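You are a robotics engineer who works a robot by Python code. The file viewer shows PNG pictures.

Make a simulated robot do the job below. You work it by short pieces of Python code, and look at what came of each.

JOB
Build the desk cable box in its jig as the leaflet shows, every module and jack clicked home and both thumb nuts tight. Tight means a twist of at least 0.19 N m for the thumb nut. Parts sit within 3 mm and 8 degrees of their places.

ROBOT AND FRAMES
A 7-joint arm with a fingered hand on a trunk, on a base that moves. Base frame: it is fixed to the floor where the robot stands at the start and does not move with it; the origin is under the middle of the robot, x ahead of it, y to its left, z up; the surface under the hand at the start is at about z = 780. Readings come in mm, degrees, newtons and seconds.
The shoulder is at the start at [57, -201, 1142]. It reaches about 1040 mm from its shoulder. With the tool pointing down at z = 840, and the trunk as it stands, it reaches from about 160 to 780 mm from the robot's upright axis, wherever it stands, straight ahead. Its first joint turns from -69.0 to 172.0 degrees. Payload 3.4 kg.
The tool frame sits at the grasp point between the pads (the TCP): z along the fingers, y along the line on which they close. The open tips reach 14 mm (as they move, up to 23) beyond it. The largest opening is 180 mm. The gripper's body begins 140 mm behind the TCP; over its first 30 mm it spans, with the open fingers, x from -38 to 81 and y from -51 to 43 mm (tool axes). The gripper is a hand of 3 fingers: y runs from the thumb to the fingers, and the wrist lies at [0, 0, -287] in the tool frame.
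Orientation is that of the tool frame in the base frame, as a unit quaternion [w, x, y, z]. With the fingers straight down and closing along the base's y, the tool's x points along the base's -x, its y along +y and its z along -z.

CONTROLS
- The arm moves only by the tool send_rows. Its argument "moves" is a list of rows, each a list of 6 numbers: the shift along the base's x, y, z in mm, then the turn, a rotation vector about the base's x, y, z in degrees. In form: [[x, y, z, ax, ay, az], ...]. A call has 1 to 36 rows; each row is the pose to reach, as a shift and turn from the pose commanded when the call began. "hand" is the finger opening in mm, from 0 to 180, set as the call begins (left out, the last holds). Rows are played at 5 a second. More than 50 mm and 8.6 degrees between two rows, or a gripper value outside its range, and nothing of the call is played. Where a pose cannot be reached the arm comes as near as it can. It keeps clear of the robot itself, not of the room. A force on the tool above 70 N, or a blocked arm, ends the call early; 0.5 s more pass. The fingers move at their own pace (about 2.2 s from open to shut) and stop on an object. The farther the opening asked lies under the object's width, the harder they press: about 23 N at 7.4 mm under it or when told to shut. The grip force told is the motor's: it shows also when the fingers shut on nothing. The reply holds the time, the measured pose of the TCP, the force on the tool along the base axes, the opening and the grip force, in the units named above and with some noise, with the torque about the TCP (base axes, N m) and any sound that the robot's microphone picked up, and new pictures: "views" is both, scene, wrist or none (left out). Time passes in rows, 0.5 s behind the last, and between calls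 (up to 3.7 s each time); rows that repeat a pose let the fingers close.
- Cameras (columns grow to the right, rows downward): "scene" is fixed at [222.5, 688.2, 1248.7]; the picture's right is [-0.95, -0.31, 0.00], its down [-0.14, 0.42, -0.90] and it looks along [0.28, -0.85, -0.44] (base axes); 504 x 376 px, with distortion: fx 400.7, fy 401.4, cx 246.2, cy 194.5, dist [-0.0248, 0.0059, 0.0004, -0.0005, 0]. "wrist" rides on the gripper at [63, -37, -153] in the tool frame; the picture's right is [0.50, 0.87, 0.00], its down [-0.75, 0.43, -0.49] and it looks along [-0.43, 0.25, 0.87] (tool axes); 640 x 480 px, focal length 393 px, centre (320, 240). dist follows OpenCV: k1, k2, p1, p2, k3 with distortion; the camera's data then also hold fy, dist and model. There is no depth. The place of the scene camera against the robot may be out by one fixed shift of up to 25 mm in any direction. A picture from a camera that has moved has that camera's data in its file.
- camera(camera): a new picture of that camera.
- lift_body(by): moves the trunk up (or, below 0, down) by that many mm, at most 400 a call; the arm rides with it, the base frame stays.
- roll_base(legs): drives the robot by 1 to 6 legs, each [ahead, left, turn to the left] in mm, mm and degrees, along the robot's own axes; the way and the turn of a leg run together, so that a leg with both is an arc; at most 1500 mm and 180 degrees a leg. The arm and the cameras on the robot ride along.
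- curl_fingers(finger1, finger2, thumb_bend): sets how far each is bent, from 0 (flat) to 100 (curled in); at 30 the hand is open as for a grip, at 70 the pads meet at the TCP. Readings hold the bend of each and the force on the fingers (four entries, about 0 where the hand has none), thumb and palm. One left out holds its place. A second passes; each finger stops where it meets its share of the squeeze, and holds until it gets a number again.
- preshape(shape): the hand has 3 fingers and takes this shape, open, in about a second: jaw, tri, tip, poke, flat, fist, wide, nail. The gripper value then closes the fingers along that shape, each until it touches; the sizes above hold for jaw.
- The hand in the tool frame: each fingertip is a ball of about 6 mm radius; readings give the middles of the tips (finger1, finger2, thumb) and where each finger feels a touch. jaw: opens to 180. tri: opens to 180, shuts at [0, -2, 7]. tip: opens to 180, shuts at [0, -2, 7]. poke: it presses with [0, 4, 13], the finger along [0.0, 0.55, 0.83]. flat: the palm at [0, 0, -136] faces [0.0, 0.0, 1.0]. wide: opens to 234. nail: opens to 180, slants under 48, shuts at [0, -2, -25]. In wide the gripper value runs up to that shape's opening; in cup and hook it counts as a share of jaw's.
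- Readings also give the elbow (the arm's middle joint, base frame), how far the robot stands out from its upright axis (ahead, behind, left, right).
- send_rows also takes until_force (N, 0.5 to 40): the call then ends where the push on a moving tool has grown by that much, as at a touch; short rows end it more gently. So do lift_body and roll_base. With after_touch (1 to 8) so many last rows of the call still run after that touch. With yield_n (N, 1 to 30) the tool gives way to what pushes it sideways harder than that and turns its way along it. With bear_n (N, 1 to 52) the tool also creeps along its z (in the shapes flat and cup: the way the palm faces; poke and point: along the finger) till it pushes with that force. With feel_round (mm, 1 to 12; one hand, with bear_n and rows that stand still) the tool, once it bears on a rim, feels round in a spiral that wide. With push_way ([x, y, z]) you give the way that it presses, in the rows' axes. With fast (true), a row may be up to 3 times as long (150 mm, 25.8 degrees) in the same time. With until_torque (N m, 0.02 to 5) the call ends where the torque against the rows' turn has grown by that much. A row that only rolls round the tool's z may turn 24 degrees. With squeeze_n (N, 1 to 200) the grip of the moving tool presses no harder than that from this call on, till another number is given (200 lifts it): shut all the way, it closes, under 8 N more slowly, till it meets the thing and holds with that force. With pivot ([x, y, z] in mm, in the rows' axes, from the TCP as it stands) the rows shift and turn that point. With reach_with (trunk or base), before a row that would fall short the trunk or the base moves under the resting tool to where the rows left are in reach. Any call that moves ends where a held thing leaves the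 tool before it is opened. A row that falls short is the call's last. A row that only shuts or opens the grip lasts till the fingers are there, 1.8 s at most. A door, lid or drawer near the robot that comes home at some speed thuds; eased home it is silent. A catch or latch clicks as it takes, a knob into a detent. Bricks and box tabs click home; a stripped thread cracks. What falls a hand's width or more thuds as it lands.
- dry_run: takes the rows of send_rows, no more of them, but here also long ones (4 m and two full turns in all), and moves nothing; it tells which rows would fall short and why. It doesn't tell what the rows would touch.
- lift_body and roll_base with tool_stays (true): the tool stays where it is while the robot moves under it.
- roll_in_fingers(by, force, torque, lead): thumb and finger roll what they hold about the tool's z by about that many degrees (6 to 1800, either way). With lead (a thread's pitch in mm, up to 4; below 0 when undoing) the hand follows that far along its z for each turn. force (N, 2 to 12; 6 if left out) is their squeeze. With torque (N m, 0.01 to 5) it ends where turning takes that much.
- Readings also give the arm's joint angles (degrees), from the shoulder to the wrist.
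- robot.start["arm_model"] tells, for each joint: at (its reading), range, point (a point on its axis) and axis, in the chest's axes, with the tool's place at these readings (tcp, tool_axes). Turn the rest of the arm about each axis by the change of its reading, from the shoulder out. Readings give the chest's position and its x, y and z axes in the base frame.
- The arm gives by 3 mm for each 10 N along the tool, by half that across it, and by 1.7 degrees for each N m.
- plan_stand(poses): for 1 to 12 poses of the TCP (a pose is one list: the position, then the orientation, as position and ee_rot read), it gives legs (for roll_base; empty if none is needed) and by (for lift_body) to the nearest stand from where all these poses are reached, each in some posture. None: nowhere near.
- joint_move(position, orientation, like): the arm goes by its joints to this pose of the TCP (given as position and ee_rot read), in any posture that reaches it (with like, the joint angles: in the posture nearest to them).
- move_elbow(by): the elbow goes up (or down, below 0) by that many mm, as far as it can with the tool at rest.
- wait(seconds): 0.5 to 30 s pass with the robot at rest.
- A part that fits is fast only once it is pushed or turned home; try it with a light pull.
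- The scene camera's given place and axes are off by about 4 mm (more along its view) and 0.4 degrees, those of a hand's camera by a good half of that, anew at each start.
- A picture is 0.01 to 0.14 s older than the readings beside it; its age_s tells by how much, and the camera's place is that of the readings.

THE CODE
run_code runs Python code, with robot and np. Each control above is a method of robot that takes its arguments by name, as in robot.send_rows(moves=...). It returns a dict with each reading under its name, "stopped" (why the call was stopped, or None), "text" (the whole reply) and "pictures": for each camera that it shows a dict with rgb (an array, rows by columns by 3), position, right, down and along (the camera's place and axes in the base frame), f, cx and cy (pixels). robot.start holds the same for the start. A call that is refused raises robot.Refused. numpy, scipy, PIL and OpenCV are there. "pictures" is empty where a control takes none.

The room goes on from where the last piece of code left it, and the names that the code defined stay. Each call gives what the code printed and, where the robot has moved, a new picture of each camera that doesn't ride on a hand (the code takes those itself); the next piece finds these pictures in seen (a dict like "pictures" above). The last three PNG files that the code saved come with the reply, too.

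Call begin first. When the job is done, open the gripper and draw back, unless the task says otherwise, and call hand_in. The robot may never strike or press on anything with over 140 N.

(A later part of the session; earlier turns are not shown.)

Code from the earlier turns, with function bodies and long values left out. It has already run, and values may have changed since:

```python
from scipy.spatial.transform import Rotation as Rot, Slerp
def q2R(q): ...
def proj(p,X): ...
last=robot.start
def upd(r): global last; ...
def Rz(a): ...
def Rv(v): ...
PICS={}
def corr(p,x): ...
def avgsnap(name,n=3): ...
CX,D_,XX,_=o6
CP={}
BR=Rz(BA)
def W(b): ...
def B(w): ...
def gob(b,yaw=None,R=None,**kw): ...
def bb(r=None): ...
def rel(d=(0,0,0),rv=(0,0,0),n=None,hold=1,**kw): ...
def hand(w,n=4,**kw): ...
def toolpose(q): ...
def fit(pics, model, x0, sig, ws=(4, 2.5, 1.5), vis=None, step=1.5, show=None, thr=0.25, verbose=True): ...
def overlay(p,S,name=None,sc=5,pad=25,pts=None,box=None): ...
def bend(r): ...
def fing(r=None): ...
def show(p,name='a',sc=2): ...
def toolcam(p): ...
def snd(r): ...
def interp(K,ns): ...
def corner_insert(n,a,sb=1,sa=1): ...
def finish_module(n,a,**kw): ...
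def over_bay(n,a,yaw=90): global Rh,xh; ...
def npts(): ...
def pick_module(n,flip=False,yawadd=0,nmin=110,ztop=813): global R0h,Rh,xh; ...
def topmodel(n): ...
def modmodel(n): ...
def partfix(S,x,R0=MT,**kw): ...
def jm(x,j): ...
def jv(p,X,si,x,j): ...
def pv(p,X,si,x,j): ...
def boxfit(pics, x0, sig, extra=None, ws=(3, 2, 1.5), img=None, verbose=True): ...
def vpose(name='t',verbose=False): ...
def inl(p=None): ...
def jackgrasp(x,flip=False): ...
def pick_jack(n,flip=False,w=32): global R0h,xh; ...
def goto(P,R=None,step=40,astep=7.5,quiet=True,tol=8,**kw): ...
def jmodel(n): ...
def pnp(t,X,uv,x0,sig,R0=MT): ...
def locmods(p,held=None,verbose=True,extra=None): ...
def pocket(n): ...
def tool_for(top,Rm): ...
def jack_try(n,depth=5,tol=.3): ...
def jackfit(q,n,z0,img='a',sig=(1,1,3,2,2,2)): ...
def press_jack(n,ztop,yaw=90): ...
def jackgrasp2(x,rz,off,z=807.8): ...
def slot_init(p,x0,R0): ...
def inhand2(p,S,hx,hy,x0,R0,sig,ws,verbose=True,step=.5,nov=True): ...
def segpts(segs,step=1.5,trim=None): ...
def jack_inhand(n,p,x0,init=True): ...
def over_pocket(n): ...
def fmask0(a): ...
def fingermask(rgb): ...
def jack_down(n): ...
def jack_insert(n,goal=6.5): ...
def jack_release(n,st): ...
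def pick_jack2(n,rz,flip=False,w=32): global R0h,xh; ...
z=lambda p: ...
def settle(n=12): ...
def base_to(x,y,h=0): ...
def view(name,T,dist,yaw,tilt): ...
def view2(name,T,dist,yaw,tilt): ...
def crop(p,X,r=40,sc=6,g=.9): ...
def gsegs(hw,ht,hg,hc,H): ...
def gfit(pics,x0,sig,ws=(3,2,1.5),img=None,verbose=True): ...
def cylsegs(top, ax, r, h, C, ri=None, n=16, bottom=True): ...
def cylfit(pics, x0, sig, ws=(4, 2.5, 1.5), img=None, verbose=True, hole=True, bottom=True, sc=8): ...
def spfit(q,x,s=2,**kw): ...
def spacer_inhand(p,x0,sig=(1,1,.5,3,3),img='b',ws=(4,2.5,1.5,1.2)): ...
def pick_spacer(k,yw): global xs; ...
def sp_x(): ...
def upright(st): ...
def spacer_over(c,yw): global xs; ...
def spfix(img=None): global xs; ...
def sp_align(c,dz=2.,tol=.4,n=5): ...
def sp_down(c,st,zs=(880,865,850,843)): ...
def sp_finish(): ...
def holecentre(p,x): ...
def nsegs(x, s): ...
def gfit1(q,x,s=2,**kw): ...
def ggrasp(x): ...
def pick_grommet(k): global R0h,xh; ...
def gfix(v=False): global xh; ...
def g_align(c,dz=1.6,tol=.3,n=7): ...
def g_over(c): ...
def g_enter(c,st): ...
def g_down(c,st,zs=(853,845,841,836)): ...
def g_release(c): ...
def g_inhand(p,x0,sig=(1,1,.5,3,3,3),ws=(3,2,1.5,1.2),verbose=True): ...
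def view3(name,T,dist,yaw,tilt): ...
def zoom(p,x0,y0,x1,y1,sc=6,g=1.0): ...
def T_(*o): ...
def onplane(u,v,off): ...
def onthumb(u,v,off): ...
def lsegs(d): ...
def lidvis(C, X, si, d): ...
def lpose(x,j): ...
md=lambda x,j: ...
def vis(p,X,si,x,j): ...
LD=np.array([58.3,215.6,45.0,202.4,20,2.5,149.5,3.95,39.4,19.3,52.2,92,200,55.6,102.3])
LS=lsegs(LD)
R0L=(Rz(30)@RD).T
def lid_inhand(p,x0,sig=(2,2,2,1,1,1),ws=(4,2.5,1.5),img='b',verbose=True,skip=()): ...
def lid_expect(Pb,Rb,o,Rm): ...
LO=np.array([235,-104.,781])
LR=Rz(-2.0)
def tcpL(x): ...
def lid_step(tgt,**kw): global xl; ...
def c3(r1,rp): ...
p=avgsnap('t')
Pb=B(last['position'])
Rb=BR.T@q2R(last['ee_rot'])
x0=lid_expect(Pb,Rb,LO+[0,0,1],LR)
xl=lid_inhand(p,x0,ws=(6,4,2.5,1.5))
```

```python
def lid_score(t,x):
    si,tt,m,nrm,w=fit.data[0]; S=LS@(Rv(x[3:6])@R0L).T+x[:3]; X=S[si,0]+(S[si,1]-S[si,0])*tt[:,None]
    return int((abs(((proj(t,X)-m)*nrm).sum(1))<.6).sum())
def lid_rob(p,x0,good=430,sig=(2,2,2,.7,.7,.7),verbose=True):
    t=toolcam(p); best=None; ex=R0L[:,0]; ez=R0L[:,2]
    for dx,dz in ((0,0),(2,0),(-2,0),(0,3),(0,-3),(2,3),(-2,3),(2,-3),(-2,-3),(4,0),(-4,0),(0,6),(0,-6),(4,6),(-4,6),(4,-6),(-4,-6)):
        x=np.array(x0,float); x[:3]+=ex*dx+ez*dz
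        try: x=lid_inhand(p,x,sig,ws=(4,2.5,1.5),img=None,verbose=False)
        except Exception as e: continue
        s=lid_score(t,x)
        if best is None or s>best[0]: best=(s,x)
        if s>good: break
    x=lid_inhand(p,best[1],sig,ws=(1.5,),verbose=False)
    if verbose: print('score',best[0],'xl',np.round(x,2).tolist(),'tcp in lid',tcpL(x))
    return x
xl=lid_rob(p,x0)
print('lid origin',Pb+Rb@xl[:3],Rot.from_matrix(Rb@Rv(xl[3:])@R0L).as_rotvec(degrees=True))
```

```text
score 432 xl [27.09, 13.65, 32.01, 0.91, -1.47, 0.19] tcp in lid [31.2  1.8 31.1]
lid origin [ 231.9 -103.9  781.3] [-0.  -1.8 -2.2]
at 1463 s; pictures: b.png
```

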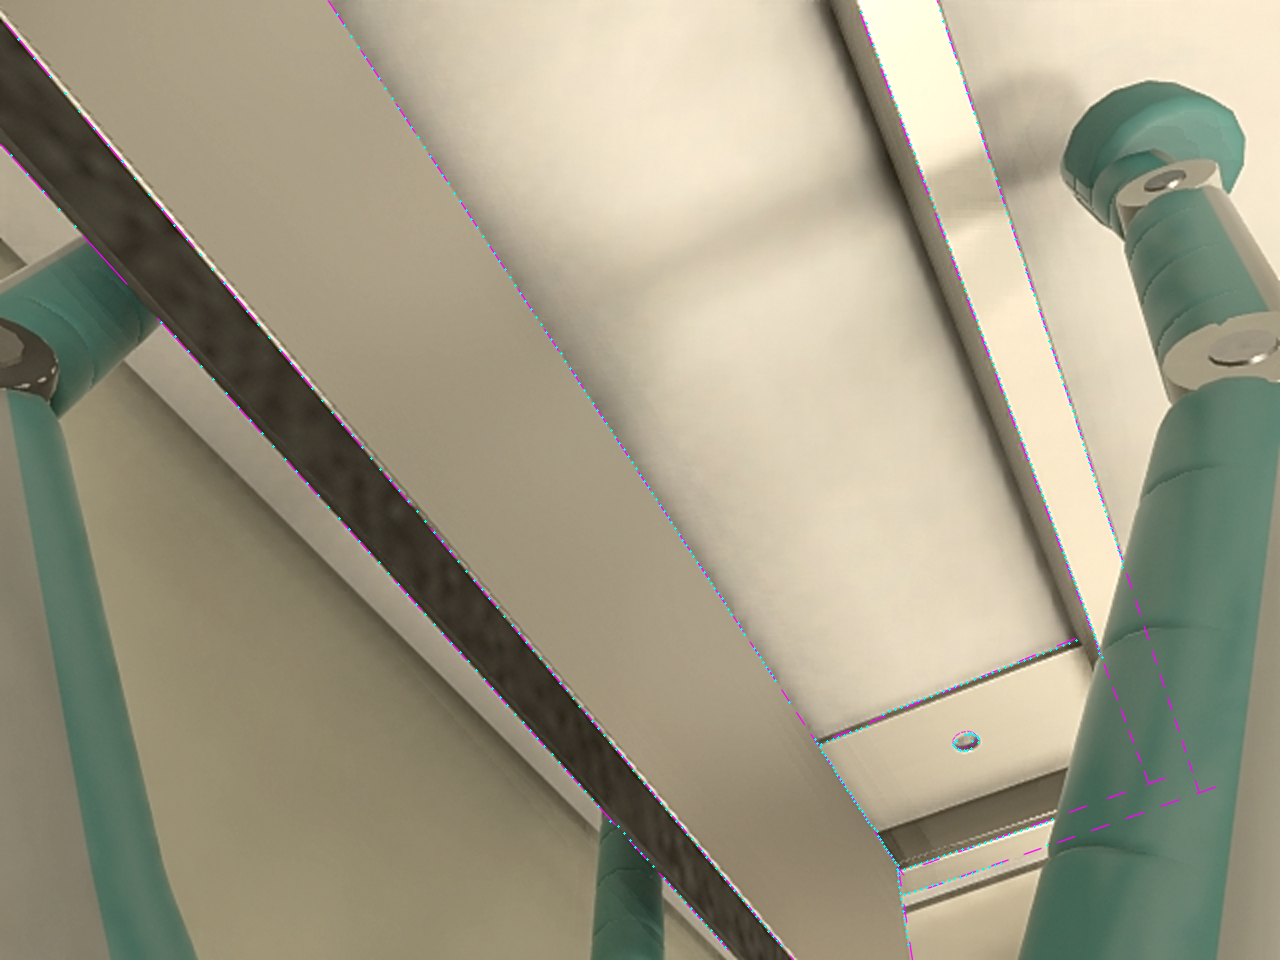

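```python
HG=np.array([41,0,19.])
def LSf(ph):
    S=LS.copy(); S[10:15]=(S[10:15]-HG)@Rv([0,ph,0]).T+HG; return S
def lid_inhand(p,x0,sig=(2,2,2,1,1,1),ws=(4,2.5,1.5),img='b',verbose=True,skip=()):
    t=toolcam(p); Rp=lambda x:Rv(x[3:6])@R0L
    x0=np.r_[x0,0][:7]; sig=np.r_[sig,2][:7]
    md=lambda x,j:LSf(x[6])@Rp(x).T+x[:3]
    vis=lambda p_,X,si,x,j:lidvis((p_['position']-x[:3])@Rp(x),(X-x[:3])@Rp(x),si,LD)&~np.isin(si,skip)
    x=fit([t],md,x0,sig,ws=ws,vis=vis,step=2,thr=.2,verbose=verbose)
    if img:
        si,tt=segpts(LS,10); S=md(x,0); A=S[si,0]+(S[si,1]-S[si,0])*tt[:,None]; Bq=A+(S[si,1]-S[si,0])/np.linalg.norm(S[si,1]-S[si,0],axis=1)[:,None]*np.where(si>14,.5,6)[:,None]
        ok=vis(t,A,si,x,0)&((A-t['position'])@t['along']>40); uv=proj(t,A); ok&=(abs(uv-[320,240])<[340,260]).all(1)
        overlay(t,np.stack([A,Bq],1)[ok],img,sc=2,box=(0,0,640,480),pts=fit.data[0][2])
    return x
def lid_score(t,x):
    si,tt,m,nrm,w=fit.data[0]; S=LSf(x[6])@(Rv(x[3:6])@R0L).T+x[:3]; X=S[si,0]+(S[si,1]-S[si,0])*tt[:,None]
    return int((abs(((proj(t,X)-m)*nrm).sum(1))<.6).sum())
def tcpL(x): return -(Rv(x[3:6])@R0L).T@x[:3]
for ph in (0,-2,-3):
    xl=lid_rob(p,np.r_[x0,ph],good=480,sig=(2,2,2,.3,.3,.7,2))
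    print('lid origin',Pb+Rb@xl[:3],Rot.from_matrix(Rb@Rv(xl[3:6])@R0L).as_rotvec(degrees=True))
```

```text
score 471 xl [25.92, 16.02, 32.35, -0.02, 0.25, 0.22, -1.44] tcp in lid [30.3 -0.9 32.5]
lid origin [ 231.8 -101.3  781. ] [-0.1  0.1 -2.3]
score 462 xl [27.2, 13.57, 32.15, 0.4, -0.72, 0.16, -0.7] tcp in lid [30.8  1.9 31.7]
lid origin [ 231.8 -104.1  781.2] [ 0.  -0.9 -2.2]
score 469 xl [25.92, 16.01, 32.35, -0.02, 0.25, 0.22, -1.44] tcp in lid [30.3 -0.9 32.5]
lid origin [ 231.8 -101.3  781. ] [-0.1  0.1 -2.3]
at 1463 s; pictures: b.png
```

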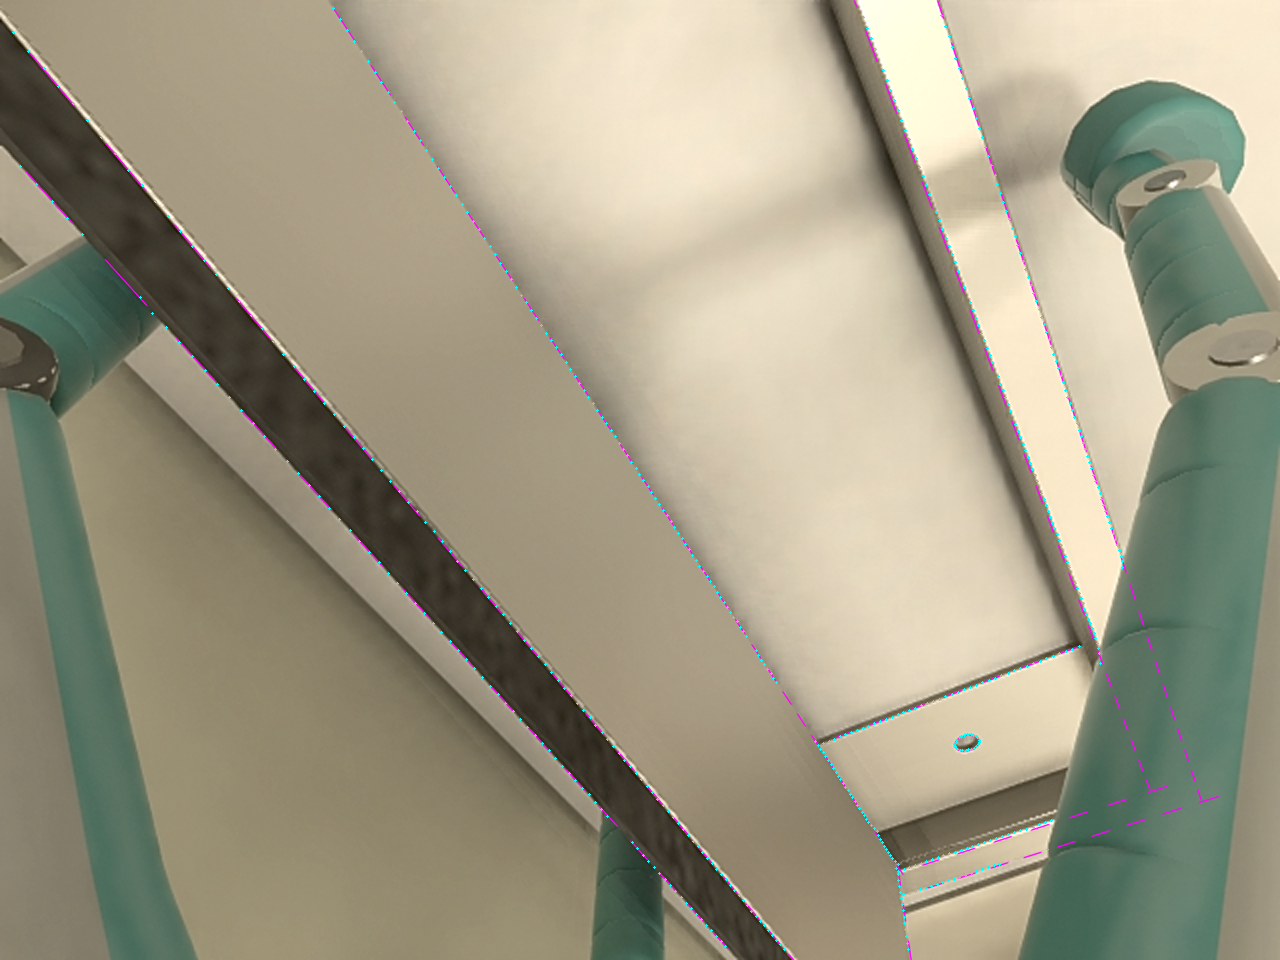

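```python
LO=np.array([232,-103,781.]); LR=Rz(-2.2)
r=rel([0,0,60],n=12,until_force=4); bb(); r=rel([0,0,60],n=4)
gob([150,-150,1000],30)
for nm,p in (('before',PICS['H6'] if 'H6' in PICS else None),('after',avgsnap('H7'))):
    if p is None:
        q=CP['H6']; P,R=toolpose(q); p=q
    else: P,R=toolpose(corr(p,CX))
    Pb=B(P); Rb=BR.T@R
    x=lid_rob(p,np.r_[lid_expect(Pb,Rb,LO,LR),0],good=2000,sig=(2,2,2,.3,.3,.7,2))
    print(nm,'lid origin',Pb+Rb@x[:3],Rot.from_matrix(Rb@Rv(x[3:6])@R0L).as_rotvec(degrees=True))
```

```text
B [ 261.9 -102.2  872.9] yaw 27.9 lean [0.1 0. ] F [0.1 0.1 0. ] T [0.01, -0.02, -0.02] w 152.8 g 0.2 ff [0.0, 0.1, 0.0, 0.1, 0.0, 0.0] | stop: None []
score 916 xl [-98.56, -4.88, 219.26, 0.77, -1.1, 2.14, 1.29] tcp in lid [-80.9 -48.7 221.1]
before lid origin [ 234.3 -104.5  781.4] [ 0. -1. -2.]
score 922 xl [-96.03, 0.02, 219.79, 0.27, -1.0, 1.92, -0.12] tcp in lid [-77.7 -49.7 221.4]
after lid origin [ 233.6 -101.8  780.7] [ 0.1 -1.  -2.2]
at 1469 s; pictures: scene, b.png
```

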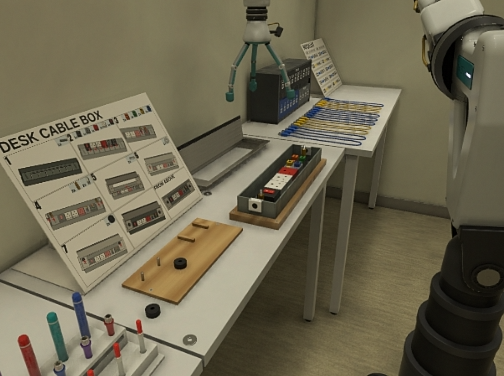

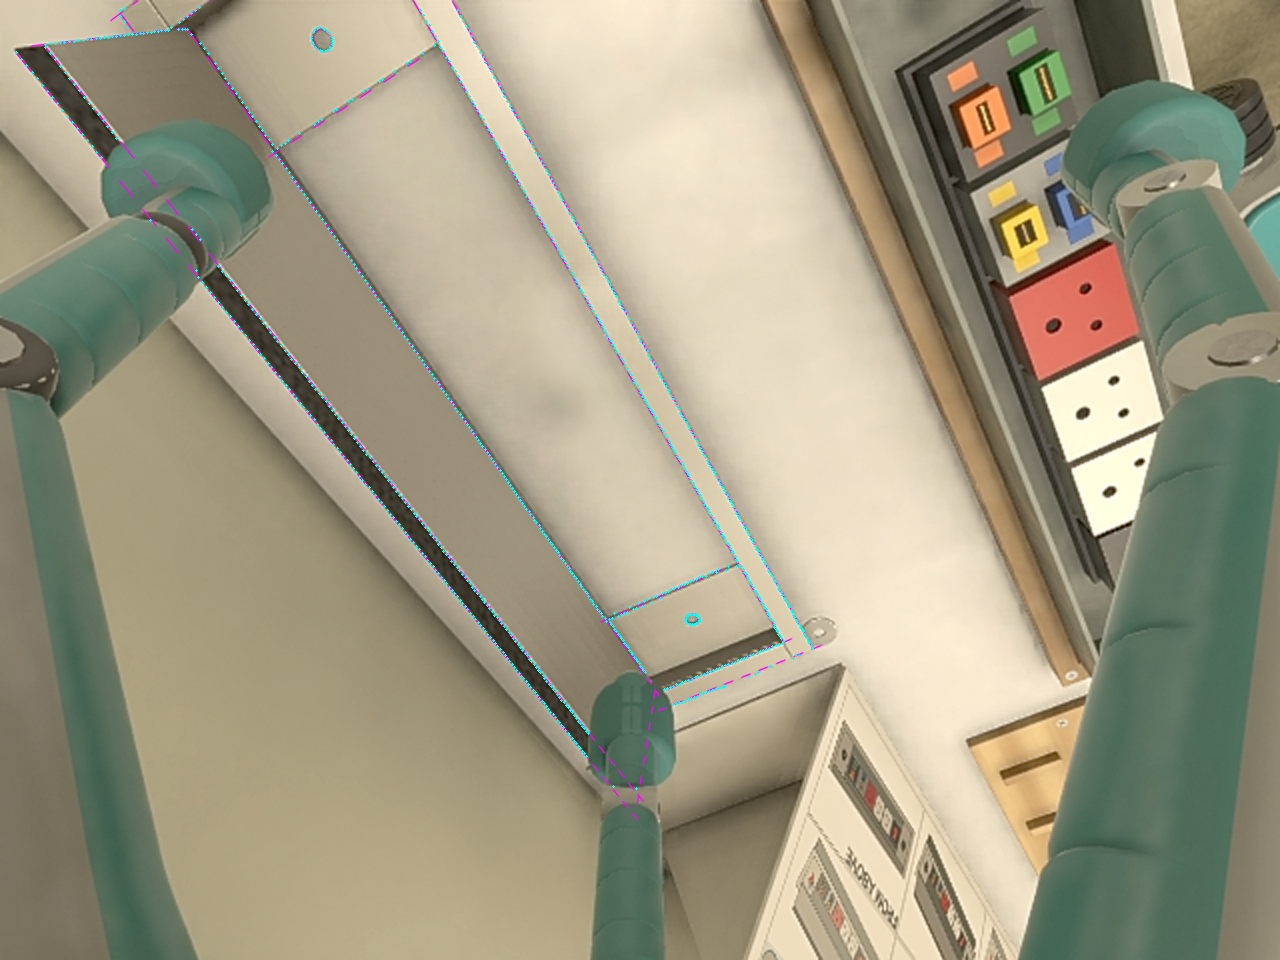

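```python
LO=np.array([233,-102,781.]); LR=Rz(-2.2)
hand(180,4); Pg=LO+LR@[22,0,0]
gob([Pg[0],Pg[1],1000],27.8); gob([Pg[0],Pg[1],915],27.8,step=25)
def lid_see():
    global xl
    p=avgsnap('t'); Pb=B(last['position']); Rb=BR.T@q2R(last['ee_rot'])
    xl=lid_rob(p,np.r_[lid_expect(Pb,Rb,LO,LR),-1.4],good=460,sig=(2,2,2,.3,.3,.7,1)); return xl
def lid_step(tgt,**kw):
    d=np.array(tgt)-tcpL(xl); r=rel(LR@d,n=int(max(2,np.linalg.norm(d)/4)),**kw); bb(); lid_see(); return r
lid_see()
r=lid_step([22,0,55],until_force=3)
if not r['stopped']: r=lid_step([22,0,17.5],until_force=3)
fing()
```

```text
score 725 xl [19.36, 7.13, 133.4, 0.42, -0.39, -0.0, -0.77] tcp in lid [ 21.6   3.1 133.2]
B [ 252.7 -105.   837.1] yaw 27.8 lean [-0.2  0.2] F [ 0.7 -0.3  0.9] T [0.02, 0.01, -0.01] w 179.4 g 0.1 ff [0.1, 0.0, 0.1, 0.0, 0.0, 0.0] | stop: None []
score 577 xl [14.27, 15.52, 61.67, 0.08, -0.19, -0.09, 0.2] tcp in lid [20.3 -6.3 61.6]
B [255.7 -98.  798.9] yaw 27.8 lean [-0.3  0. ] F [-0.5 -0.3  0.3] T [-0.02, -0.01, 0.0] w 179.4 g 0.1 ff [0.0, 0.1, 0.0, 0.0, 0.1, 0.0] | stop: stopped in row 12: the force on the tool changed by as much as was asked; the commanded pose now lies on the row's line, as far along as the tool got []
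score 463 xl [23.44, 6.07, 16.92, 1.88, -2.99, -0.04, -0.5] tcp in lid [24.3  6.4 15.5]
  tips [[84.1, 49.7, 6.9], [-83.8, 47.6, 6.7], [0.3, -96.8, 8.8]] touch None ff [0.1, 0.0, 0.0, 0.1, 0.1, 0.0] g 0.1
at 1482 s; pictures: scene, b.png
```

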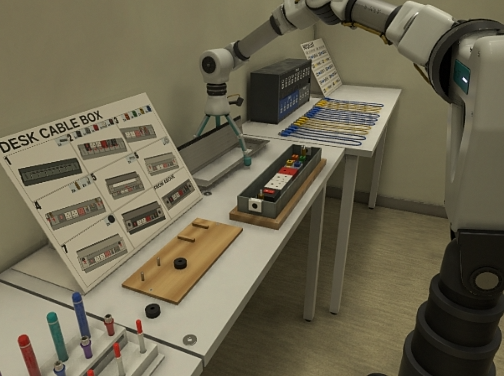

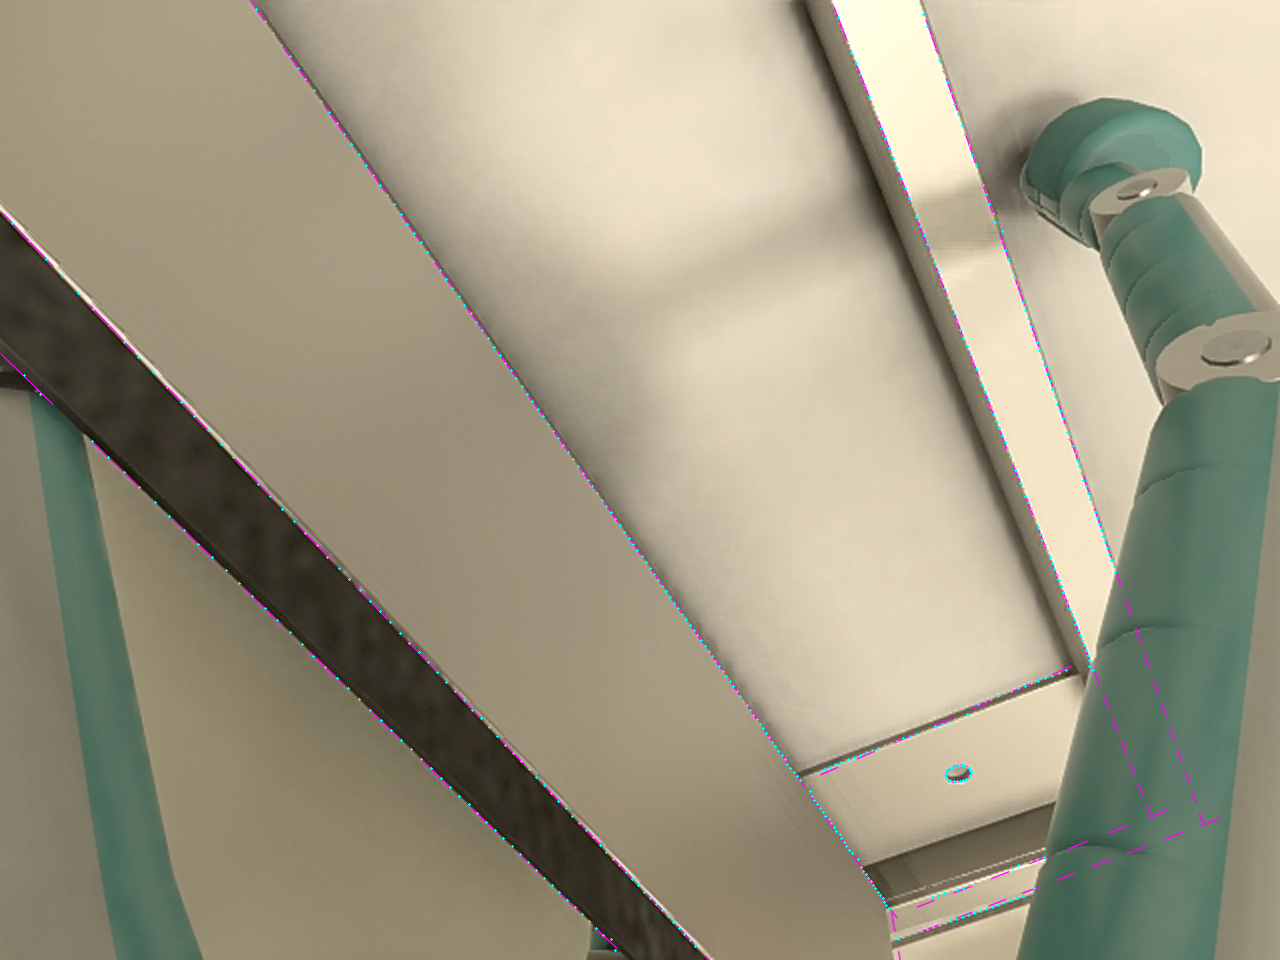

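```python
LPIC=[PICS['t']]
def lid_flat(p,ph=-1.4,z=None):
    Pb=B(p['state']['position']); Rb=BR.T@q2R(p['state']['ee_rot']); best=None; t=toolcam(p)
    for dx in (0,2,-2):
        for dy in (0,3,-3):
            x0=np.r_[lid_expect(Pb,Rb,LO+[dx,dy,1],LR),ph]
            x=lid_inhand(p,x0,(2,2,1,.01,.01,.5,.3),ws=(4,2.5,1.5),img=None,verbose=False); s=lid_score(t,x)
            if best is None or s>best[0]: best=(s,x)
    x=lid_inhand(p,best[1],(2,2,1,.01,.01,.5,.3),ws=(1.5,),verbose=False)
    print('score',best[0],np.round(x,2).tolist(),'tcp in lid',tcpL(x),'origin',Pb+Rb@x[:3]); return x
xl=lid_flat(PICS['t'])
r=rel([0,0,1.5],n=2); bb(); p=avgsnap('t'); LPIC.append(p); xl=lid_flat(p)
```

```text
score 406 [23.82, 6.52, 16.37, 0.24, -0.08, -0.01, -3.14] tcp in lid [23.9  6.2 16.3] origin [ 231.8 -103.8  782.8]
B [255.9 -98.5 799.1] yaw 27.8 lean [-0.2  0.2] F [ 0.7 -0.5 -0.4] T [-0.0, 0.04, -0.03] w 179.4 g 0.0 ff [0.0, 0.1, 0.0, 0.1, 0.0, 0.0] | stop: None []
score 410 [23.83, 6.47, 16.38, 0.24, -0.08, -0.01, -3.14] tcp in lid [23.9  6.3 16.3] origin [ 231.8 -103.9  782.8]
at 1484 s; pictures: scene, b.png
```

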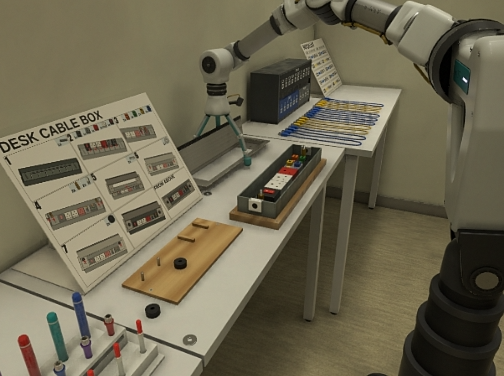

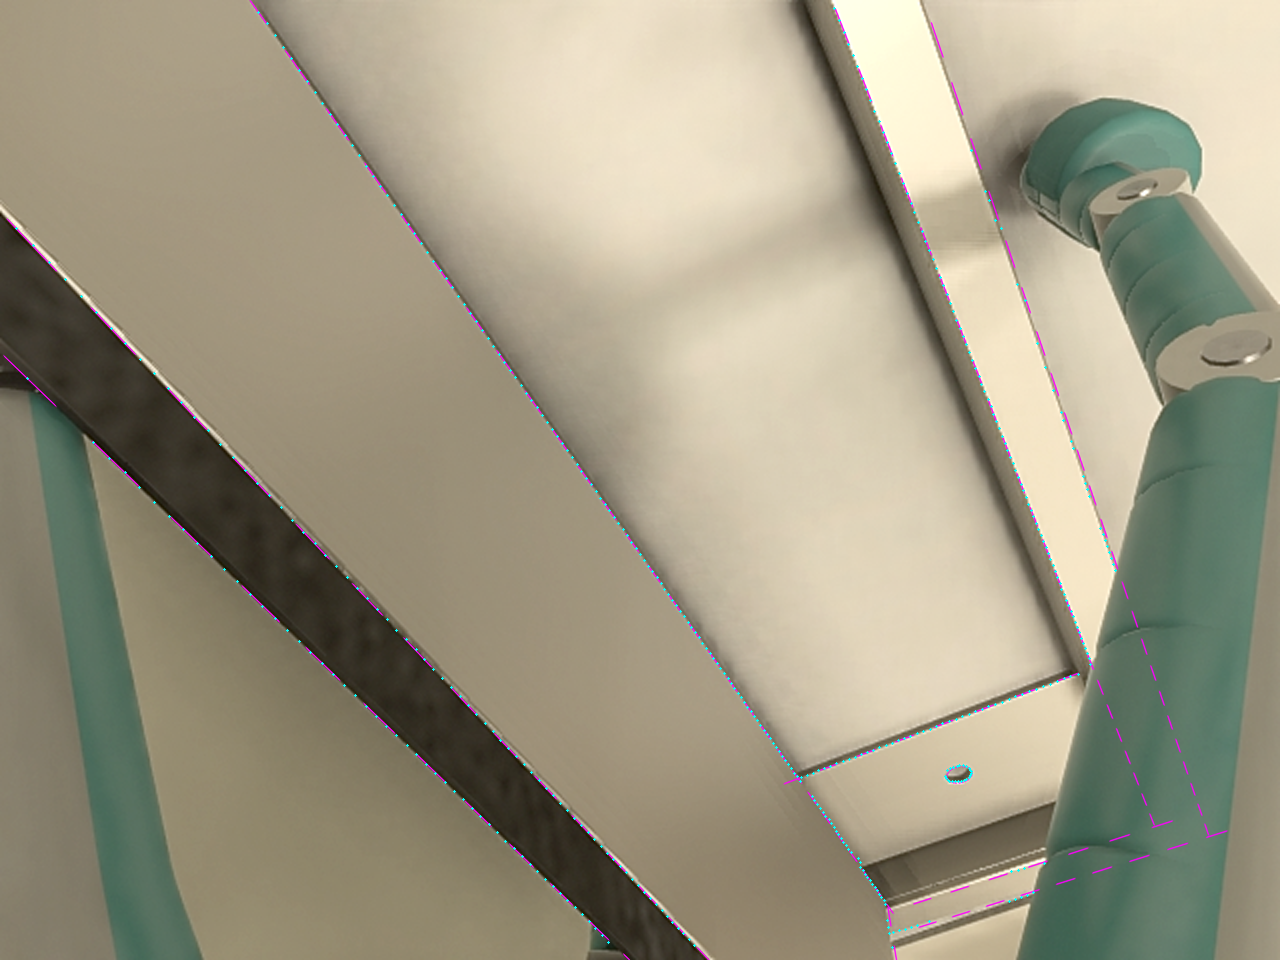

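```python
r=rel(LR@[-1.5,-6,1.0],n=4,until_force=3); bb(); p=avgsnap('t'); LPIC.append(p); xl=lid_flat(p,-3.1)
hand(158,4,squeeze_n=200); bb(); fing()
hand(150,4); bb(); fing()
hand(143,4); bb(); fing()
upd(robot.wait(seconds=1.5)); fing()
p=avgsnap('t'); LPIC.append(p); xl=lid_flat(p,-3.5)
```

```text
B [ 254.4 -104.2  801.3] yaw 27.8 lean [-0.2  0.2] F [ 0.   0.6 -0.3] T [0.02, -0.01, 0.02] w 179.4 g 0.1 ff [0.1, 0.0, 0.0, 0.0, 0.1, 0.0] | stop: None []
score 412 [19.79, 11.22, 18.67, 0.24, -0.08, -0.0, -3.13] tcp in lid [22.8  0.1 18.6] origin [ 231.5 -103.5  782.7]
B [ 254.2 -103.   800.1] yaw 27.8 lean [-0.1  0.1] F [-1.1  1.3  0.4] T [-0.08, -0.03, -0.17] w 153.5 g 4.3 ff [10.9, 5.5, 0.0, 0.2, 5.0, 0.0] | stop: None []
  tips [[76.1, 43.9, 7.0], [-63.4, 33.2, 10.1], [-0.5, -73.1, 9.6]] touch [[72.6, 41.9, 2.5], [-61.6, 35.8, 4.4], [4.3, -71.0, 2.0]] ff [10.9, 5.5, 0.0, 0.2, 5.0, 0.0] g 4.3
B [ 254.7 -103.2  800.2] yaw 28.1 lean [-0.   0.1] F [ 0.4 -0.3 -0.7] T [-0.03, -0.04, 0.19] w 146.8 g 8.6 ff [17.8, 7.7, 0.0, 0.1, 10.3, 0.1] | stop: None []
  tips [[75.2, 43.4, 7.2], [-57.4, 23.7, 11.4], [0.0, -70.8, 8.8]] touch [[72.9, 43.4, 2.9], [-55.8, 27.8, 3.8], [2.9, -71.7, 1.3]] ff [17.8, 7.7, 0.0, 0.1, 10.3, 0.1] g 8.6
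B [ 254.5 -103.4  800.3] yaw 27.9 lean [-0.   0.1] F [-0.1 -0.6  0.3] T [-0.06, -0.01, 0.22] w 145.1 g 21.9 ff [22.6, 9.7, 0.1, 0.0, 13.4, 0.0] | stop: None []
  tips [[76.1, 44.3, 7.0], [-55.4, 22.8, 11.0], [-0.1, -69.0, 9.3]] touch [[74.3, 43.0, 2.6], [-52.4, 25.2, 4.1], [2.8, -68.8, 1.6]] ff [22.6, 9.7, 0.1, 0.0, 13.4, 0.0] g 21.9
  tips [[78.5, 43.4, 6.4], [-59.0, 29.6, 10.6], [-0.6, -69.9, 9.0]] touch [[75.6, 41.1, 1.6], [-57.5, 34.1, 3.2], [3.8, -69.5, 1.5]] ff [12.4, 6.1, 0.0, 0.0, 6.1, 0.1] g 3.8
score 375 [20.05, 17.5, 17.73, 0.08, 0.12, 0.43, -3.12] tcp in lid [26.1 -5.  17.7] origin [228.9 -97.1 782. ]
at 1492 s; pictures: scene, b.png
```

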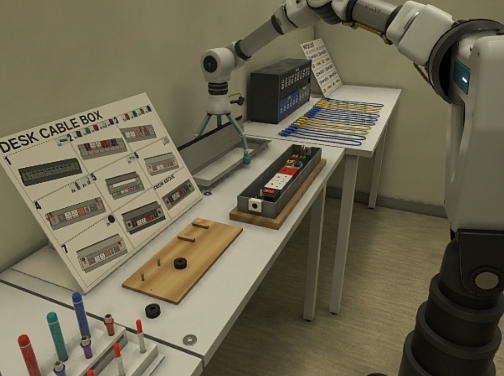

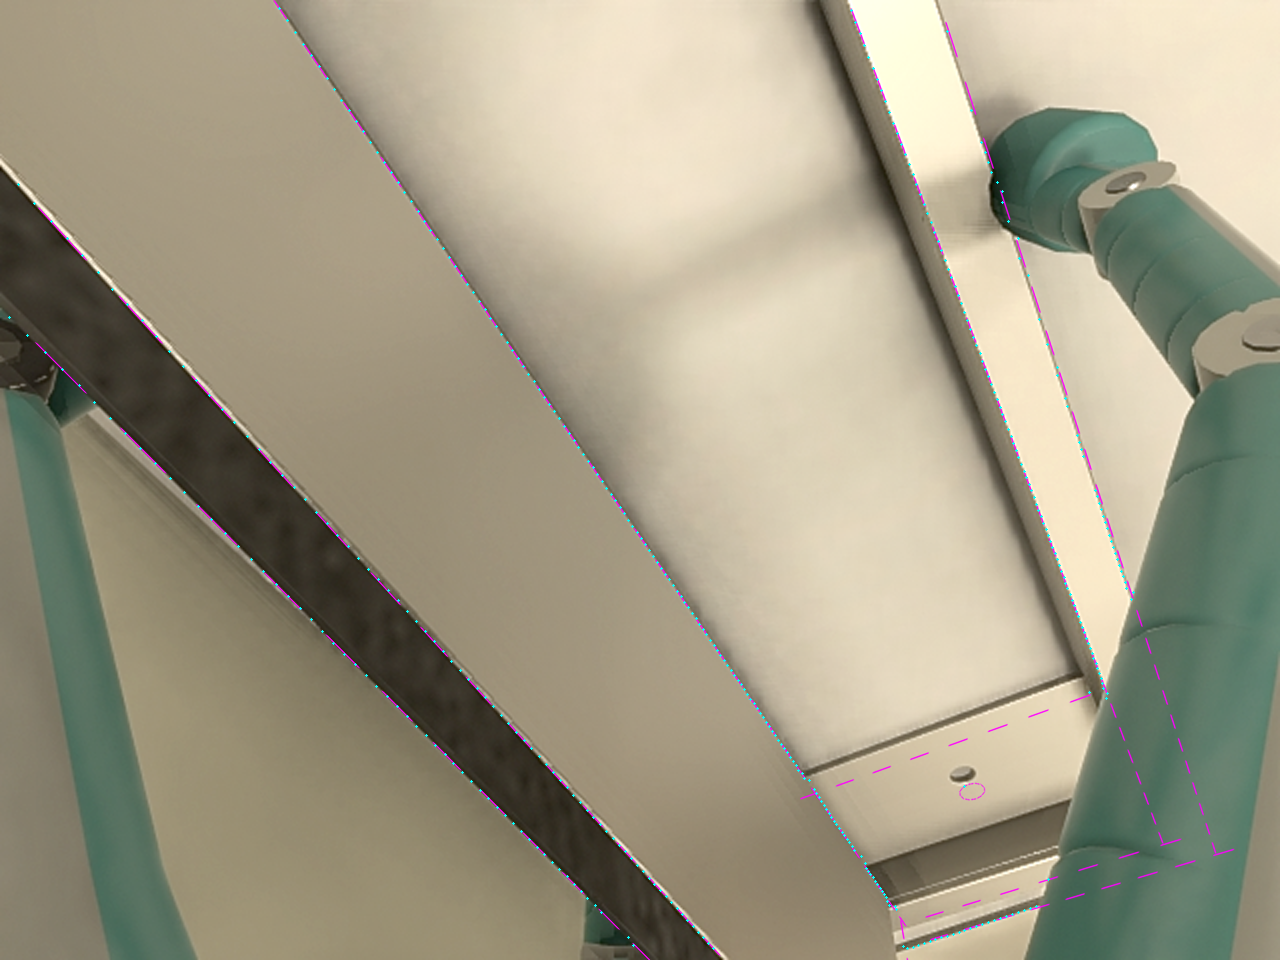

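```python
def hole_px(p,guess,r=14):
    u0,v0=int(guess[0]),int(guess[1]); a=p['rgb'][v0-r:v0+r,u0-r:u0+r].astype(float).mean(2)
    d=np.median(a)-a; d=np.clip(d-.35*d.max(),0,None); yy,xx=np.mgrid[:2*r,:2*r]
    return np.array([(d*xx).sum()/d.sum()+u0-r+.5,(d*yy).sum()/d.sum()+v0-r+.5])
print(hole_px(p,(481,387)))
for i in range(5):
    r=rel([0,0,2],n=2,hold=3); bb(); fing()
    p=robot.camera(camera='wrist')['pictures']['wrist']; print('   mean',np.array(r['mean force'])@BR,'hole',hole_px(p,(481,385)))
    if r['stopped'] or max(t_[2] for t_ in r['touch'] if t_)>8: break
show(p)
```

```text
[482.2 388.6]
B [ 253.6 -104.2  801.3] yaw 27.6 lean [0.1 0.1] F [-0.2  0.4  0.2] T [-0.02, -0.07, 0.01] w 149.5 g 9.9 ff [5.7, 2.6, 0.1, 0.0, 2.2, 0.0] | stop: None []
  tips [[77.6, 41.8, 6.0], [-66.2, 36.4, 9.3], [-0.2, -78.0, 8.3]] touch [[74.3, 39.5, 2.4], [-63.4, 38.9, 2.9], [4.0, -74.5, 2.7]] ff [5.7, 2.6, 0.1, 0.0, 2.2, 0.0] g 9.9
   mean [ 0.2  0.  -0.5] hole [481.  386.9]
B [ 254.6 -103.4  805.4] yaw 27.8 lean [0.  0.4] F [-0.1 -1.2 -1. ] T [-0.03, -0.09, -0.06] w 141.1 g 4.9 ff [14.1, 7.3, 0.1, 0.0, 7.0, 0.1] | stop: None []
  tips [[77.8, 43.0, 6.0], [-58.0, 27.4, 10.2], [0.5, -70.9, 9.2]] touch [[74.9, 40.8, 1.8], [-54.5, 29.6, 8.8], [3.6, -68.8, 5.7]] ff [14.1, 7.3, 0.1, 0.0, 7.0, 0.1] g 4.9
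   mean [-0.1 -0.2 -1.9] hole [480.8 384.4]
at 1495 s; pictures: scene, a.png
```

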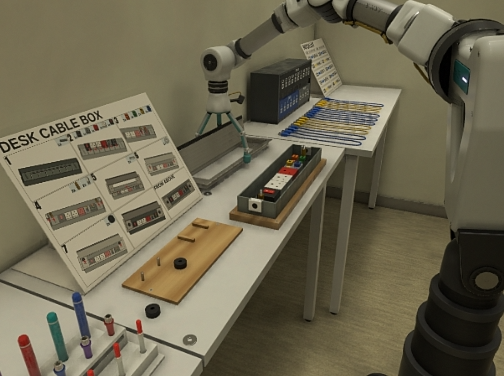

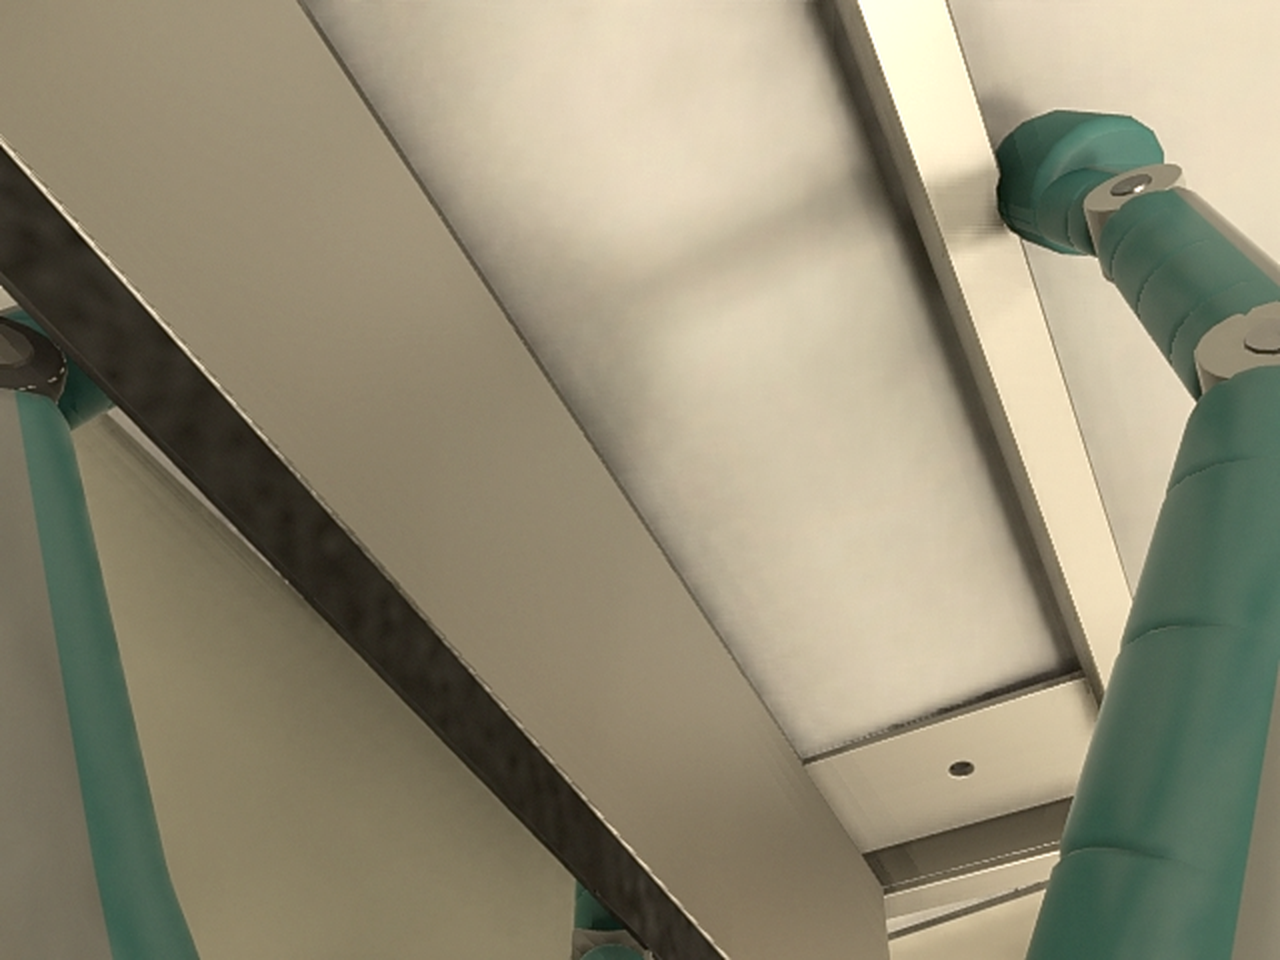

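```python
r=rel([0,0,-4.5],n=3); bb(); fing()
r=upd(robot.curl_fingers(finger1=22,finger2=bend(90),thumb_bend=bend(90))); bb(); fing()
p=avgsnap('t'); LPIC.append(p)
LO=np.array([229,-103,781.]); LR=Rz(-2.4); xl=lid_flat(p,-3.2)
```

```text
B [ 253.2 -104.4  799.3] yaw 27.8 lean [-0.   0.1] F [-0.2 -0.8 -1.2] T [-0.02, -0.05, 0.04] w 145.7 g 11.3 ff [10.1, 4.7, 0.1, 0.1, 4.7, 0.0] | stop: None []
  tips [[77.1, 40.6, 6.1], [-64.4, 35.6, 8.5], [0.2, -75.7, 7.3]] touch [[73.1, 39.7, 3.3], [-61.1, 38.4, 2.8], [3.8, -72.7, 1.3]] ff [10.1, 4.7, 0.1, 0.1, 4.7, 0.0] g 11.3
B [ 254.2 -105.   801.3] yaw 27.8 lean [-0.2  0.2] F [ 0.3 -0.4  0.2] T [-0.02, 0.01, 0.0] w 157.8 g 0.0 ff [0.0, 0.1, 0.0, 0.1, 0.1, 0.1] | stop: None []
  tips [[94.8, 54.4, 3.2], [-78.8, 45.8, 6.5], [0.1, -91.9, 6.7]] touch None ff [0.0, 0.1, 0.0, 0.1, 0.1, 0.1] g 0.0
score 431 [23.91, 10.24, 19.54, 0.26, -0.07, 0.48, -2.77] tcp in lid [25.9  3.2 19.5] origin [ 228.2 -107.   781.8]
at 1499 s; pictures: scene, b.png
```

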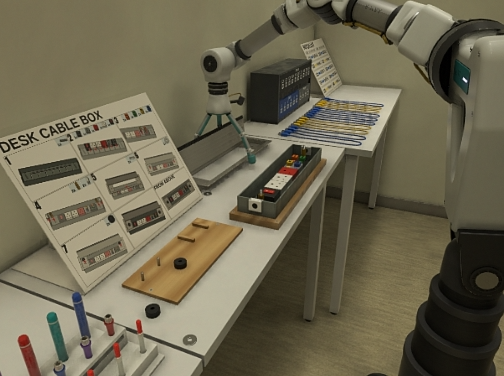

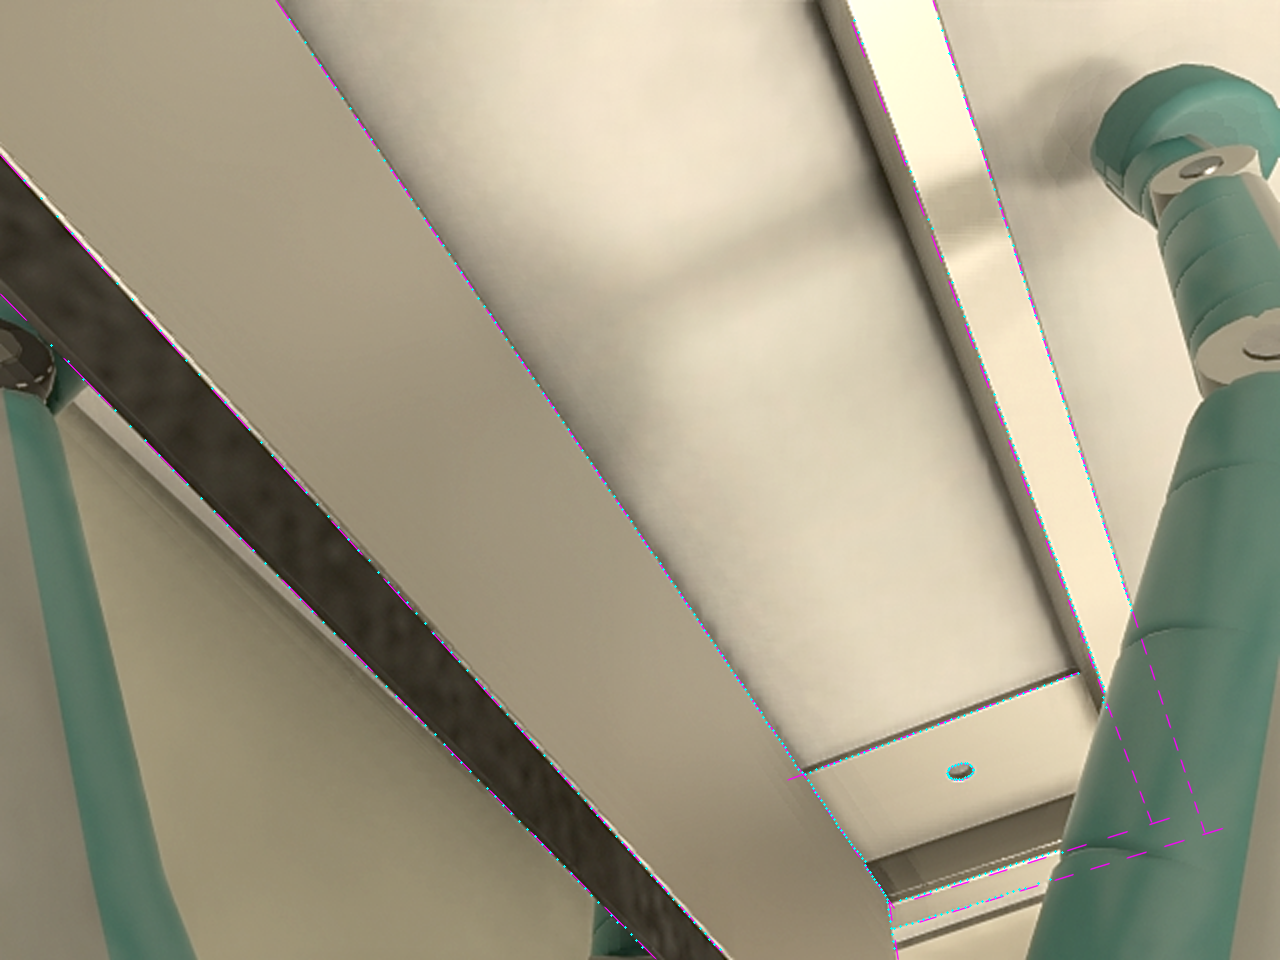

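```python
LO=np.array([228.2,-107,781.]); LR=Rz(-2.7)
r=upd(robot.curl_fingers(finger1=17))
d=np.array([38,0,17])-tcpL(xl); r=rel(LR@d,[0,0,-.5],n=6,until_force=3); bb(); p=avgsnap('t'); LPIC.append(p); xl=lid_flat(p,-3)
for rp in (56,44):
    r=upd(robot.curl_fingers(finger2=bend(rp),thumb_bend=bend(rp))); bb(); fing()
for b1 in (25,30,34):
    r=upd(robot.curl_fingers(finger1=b1)); bb(); fing()
upd(robot.wait(seconds=1.5)); fing()
p=avgsnap('t'); LPIC.append(p); xl=lid_flat(p,-3)
```

```text
B [ 265.2 -108.2  796. ] yaw 27.4 lean [-0.3  0.2] F [ 0.1 -0.8  0.4] T [0.01, -0.01, -0.04] w 164.2 g 0.1 ff [0.1, 0.0, 0.0, 0.0, 0.0, 0.1] | stop: None []
score 377 [32.9, 18.89, 16.4, 0.28, -0.18, -0.01, -2.74] tcp in lid [38.   0.  16.2] origin [ 227.6 -106.3  779.7]
B [ 265.5 -108.1  796. ] yaw 27.4 lean [-0.3  0.2] F [-0.9  0.7 -0.1] T [0.0, 0.0, 0.02] w 137.6 g 0.1 ff [0.0, 0.0, 0.0, 0.0, 0.0, 0.0] | stop: None []
  tips [[98.8, 58.0, 0.6], [-51.0, 28.8, 7.5], [0.0, -58.2, 7.4]] touch None ff [0.0, 0.0, 0.0, 0.0, 0.0, 0.0] g 0.1
B [ 265.4 -108.1  796. ] yaw 27.4 lean [-0.3  0.2] F [ 0.4 -0.1  0.6] T [-0.03, -0.01, 0.02] w 131.2 g 0.0 ff [0.0, 0.1, 0.0, 0.1, 0.1, 0.1] | stop: None []
  tips [[98.8, 58.0, 0.6], [-39.3, 22.1, 8.1], [0.4, -51.0, 7.1]] touch None ff [0.0, 0.1, 0.0, 0.1, 0.1, 0.1] g 0.0
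B [ 265.3 -108.2  796. ] yaw 27.4 lean [-0.6  0.3] F [-0.2 -0.5  1. ] T [-0.03, 0.21, 0.0] w 117.2 g 6.0 ff [6.0, 2.6, 0.0, 0.0, 3.4, 0.0] | stop: None []
  tips [[90.1, 52.6, 3.9], [-39.1, 22.1, 7.1], [-0.5, -45.4, 7.3]] touch [[85.1, 48.8, -1.3], [-38.2, 25.5, 1.0], [4.0, -44.1, -0.2]] ff [6.0, 2.6, 0.0, 0.0, 3.4, 0.0] g 6.0
B [ 265.4 -108.4  795.8] yaw 27.3 lean [-0.4  0.2] F [ 0.1 -0.1 -0.2] T [-0.04, 0.19, 0.02] w 117.2 g 5.3 ff [5.5, 2.7, 0.1, 0.0, 2.9, 0.1] | stop: None []
  tips [[90.1, 52.6, 3.9], [-39.0, 22.6, 6.0], [0.9, -44.0, 6.8]] touch [[85.1, 49.2, -2.5], [-37.7, 25.9, 0.3], [4.2, -44.2, -0.1]] ff [5.5, 2.7, 0.1, 0.0, 2.9, 0.1] g 5.3
B [ 266.1 -109.5  798.5] yaw 27.3 lean [-0.4  0.2] F [ 0.5 -0.6  1. ] T [-0.02, 0.09, -0.01] w 116.1 g 5.1 ff [4.8, 2.3, 0.0, 0.1, 3.5, 0.1] | stop: None []
  tips [[89.9, 51.8, 2.5], [-38.3, 23.9, 6.7], [-0.1, -43.0, 6.8]] touch [[85.7, 49.6, -0.6], [-38.5, 28.3, 0.6], [3.5, -42.5, 0.3]] ff [4.8, 2.3, 0.0, 0.1, 3.5, 0.1] g 5.1
  tips [[89.1, 52.2, 2.7], [-40.3, 22.9, 7.2], [0.7, -44.8, 7.3]] touch [[85.5, 48.8, -2.5], [-39.4, 27.2, 0.2], [4.2, -45.4, 0.0]] ff [4.6, 2.3, 0.0, 0.0, 3.0, 0.1] g 5.1
score 359 [34.6, 21.67, 15.31, 0.37, -0.16, 0.5, -2.9] tcp in lid [40.9 -1.2 15.1] origin [ 225.5 -105.6  783.9]
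at 1510 s; pictures: scene, b.png
```

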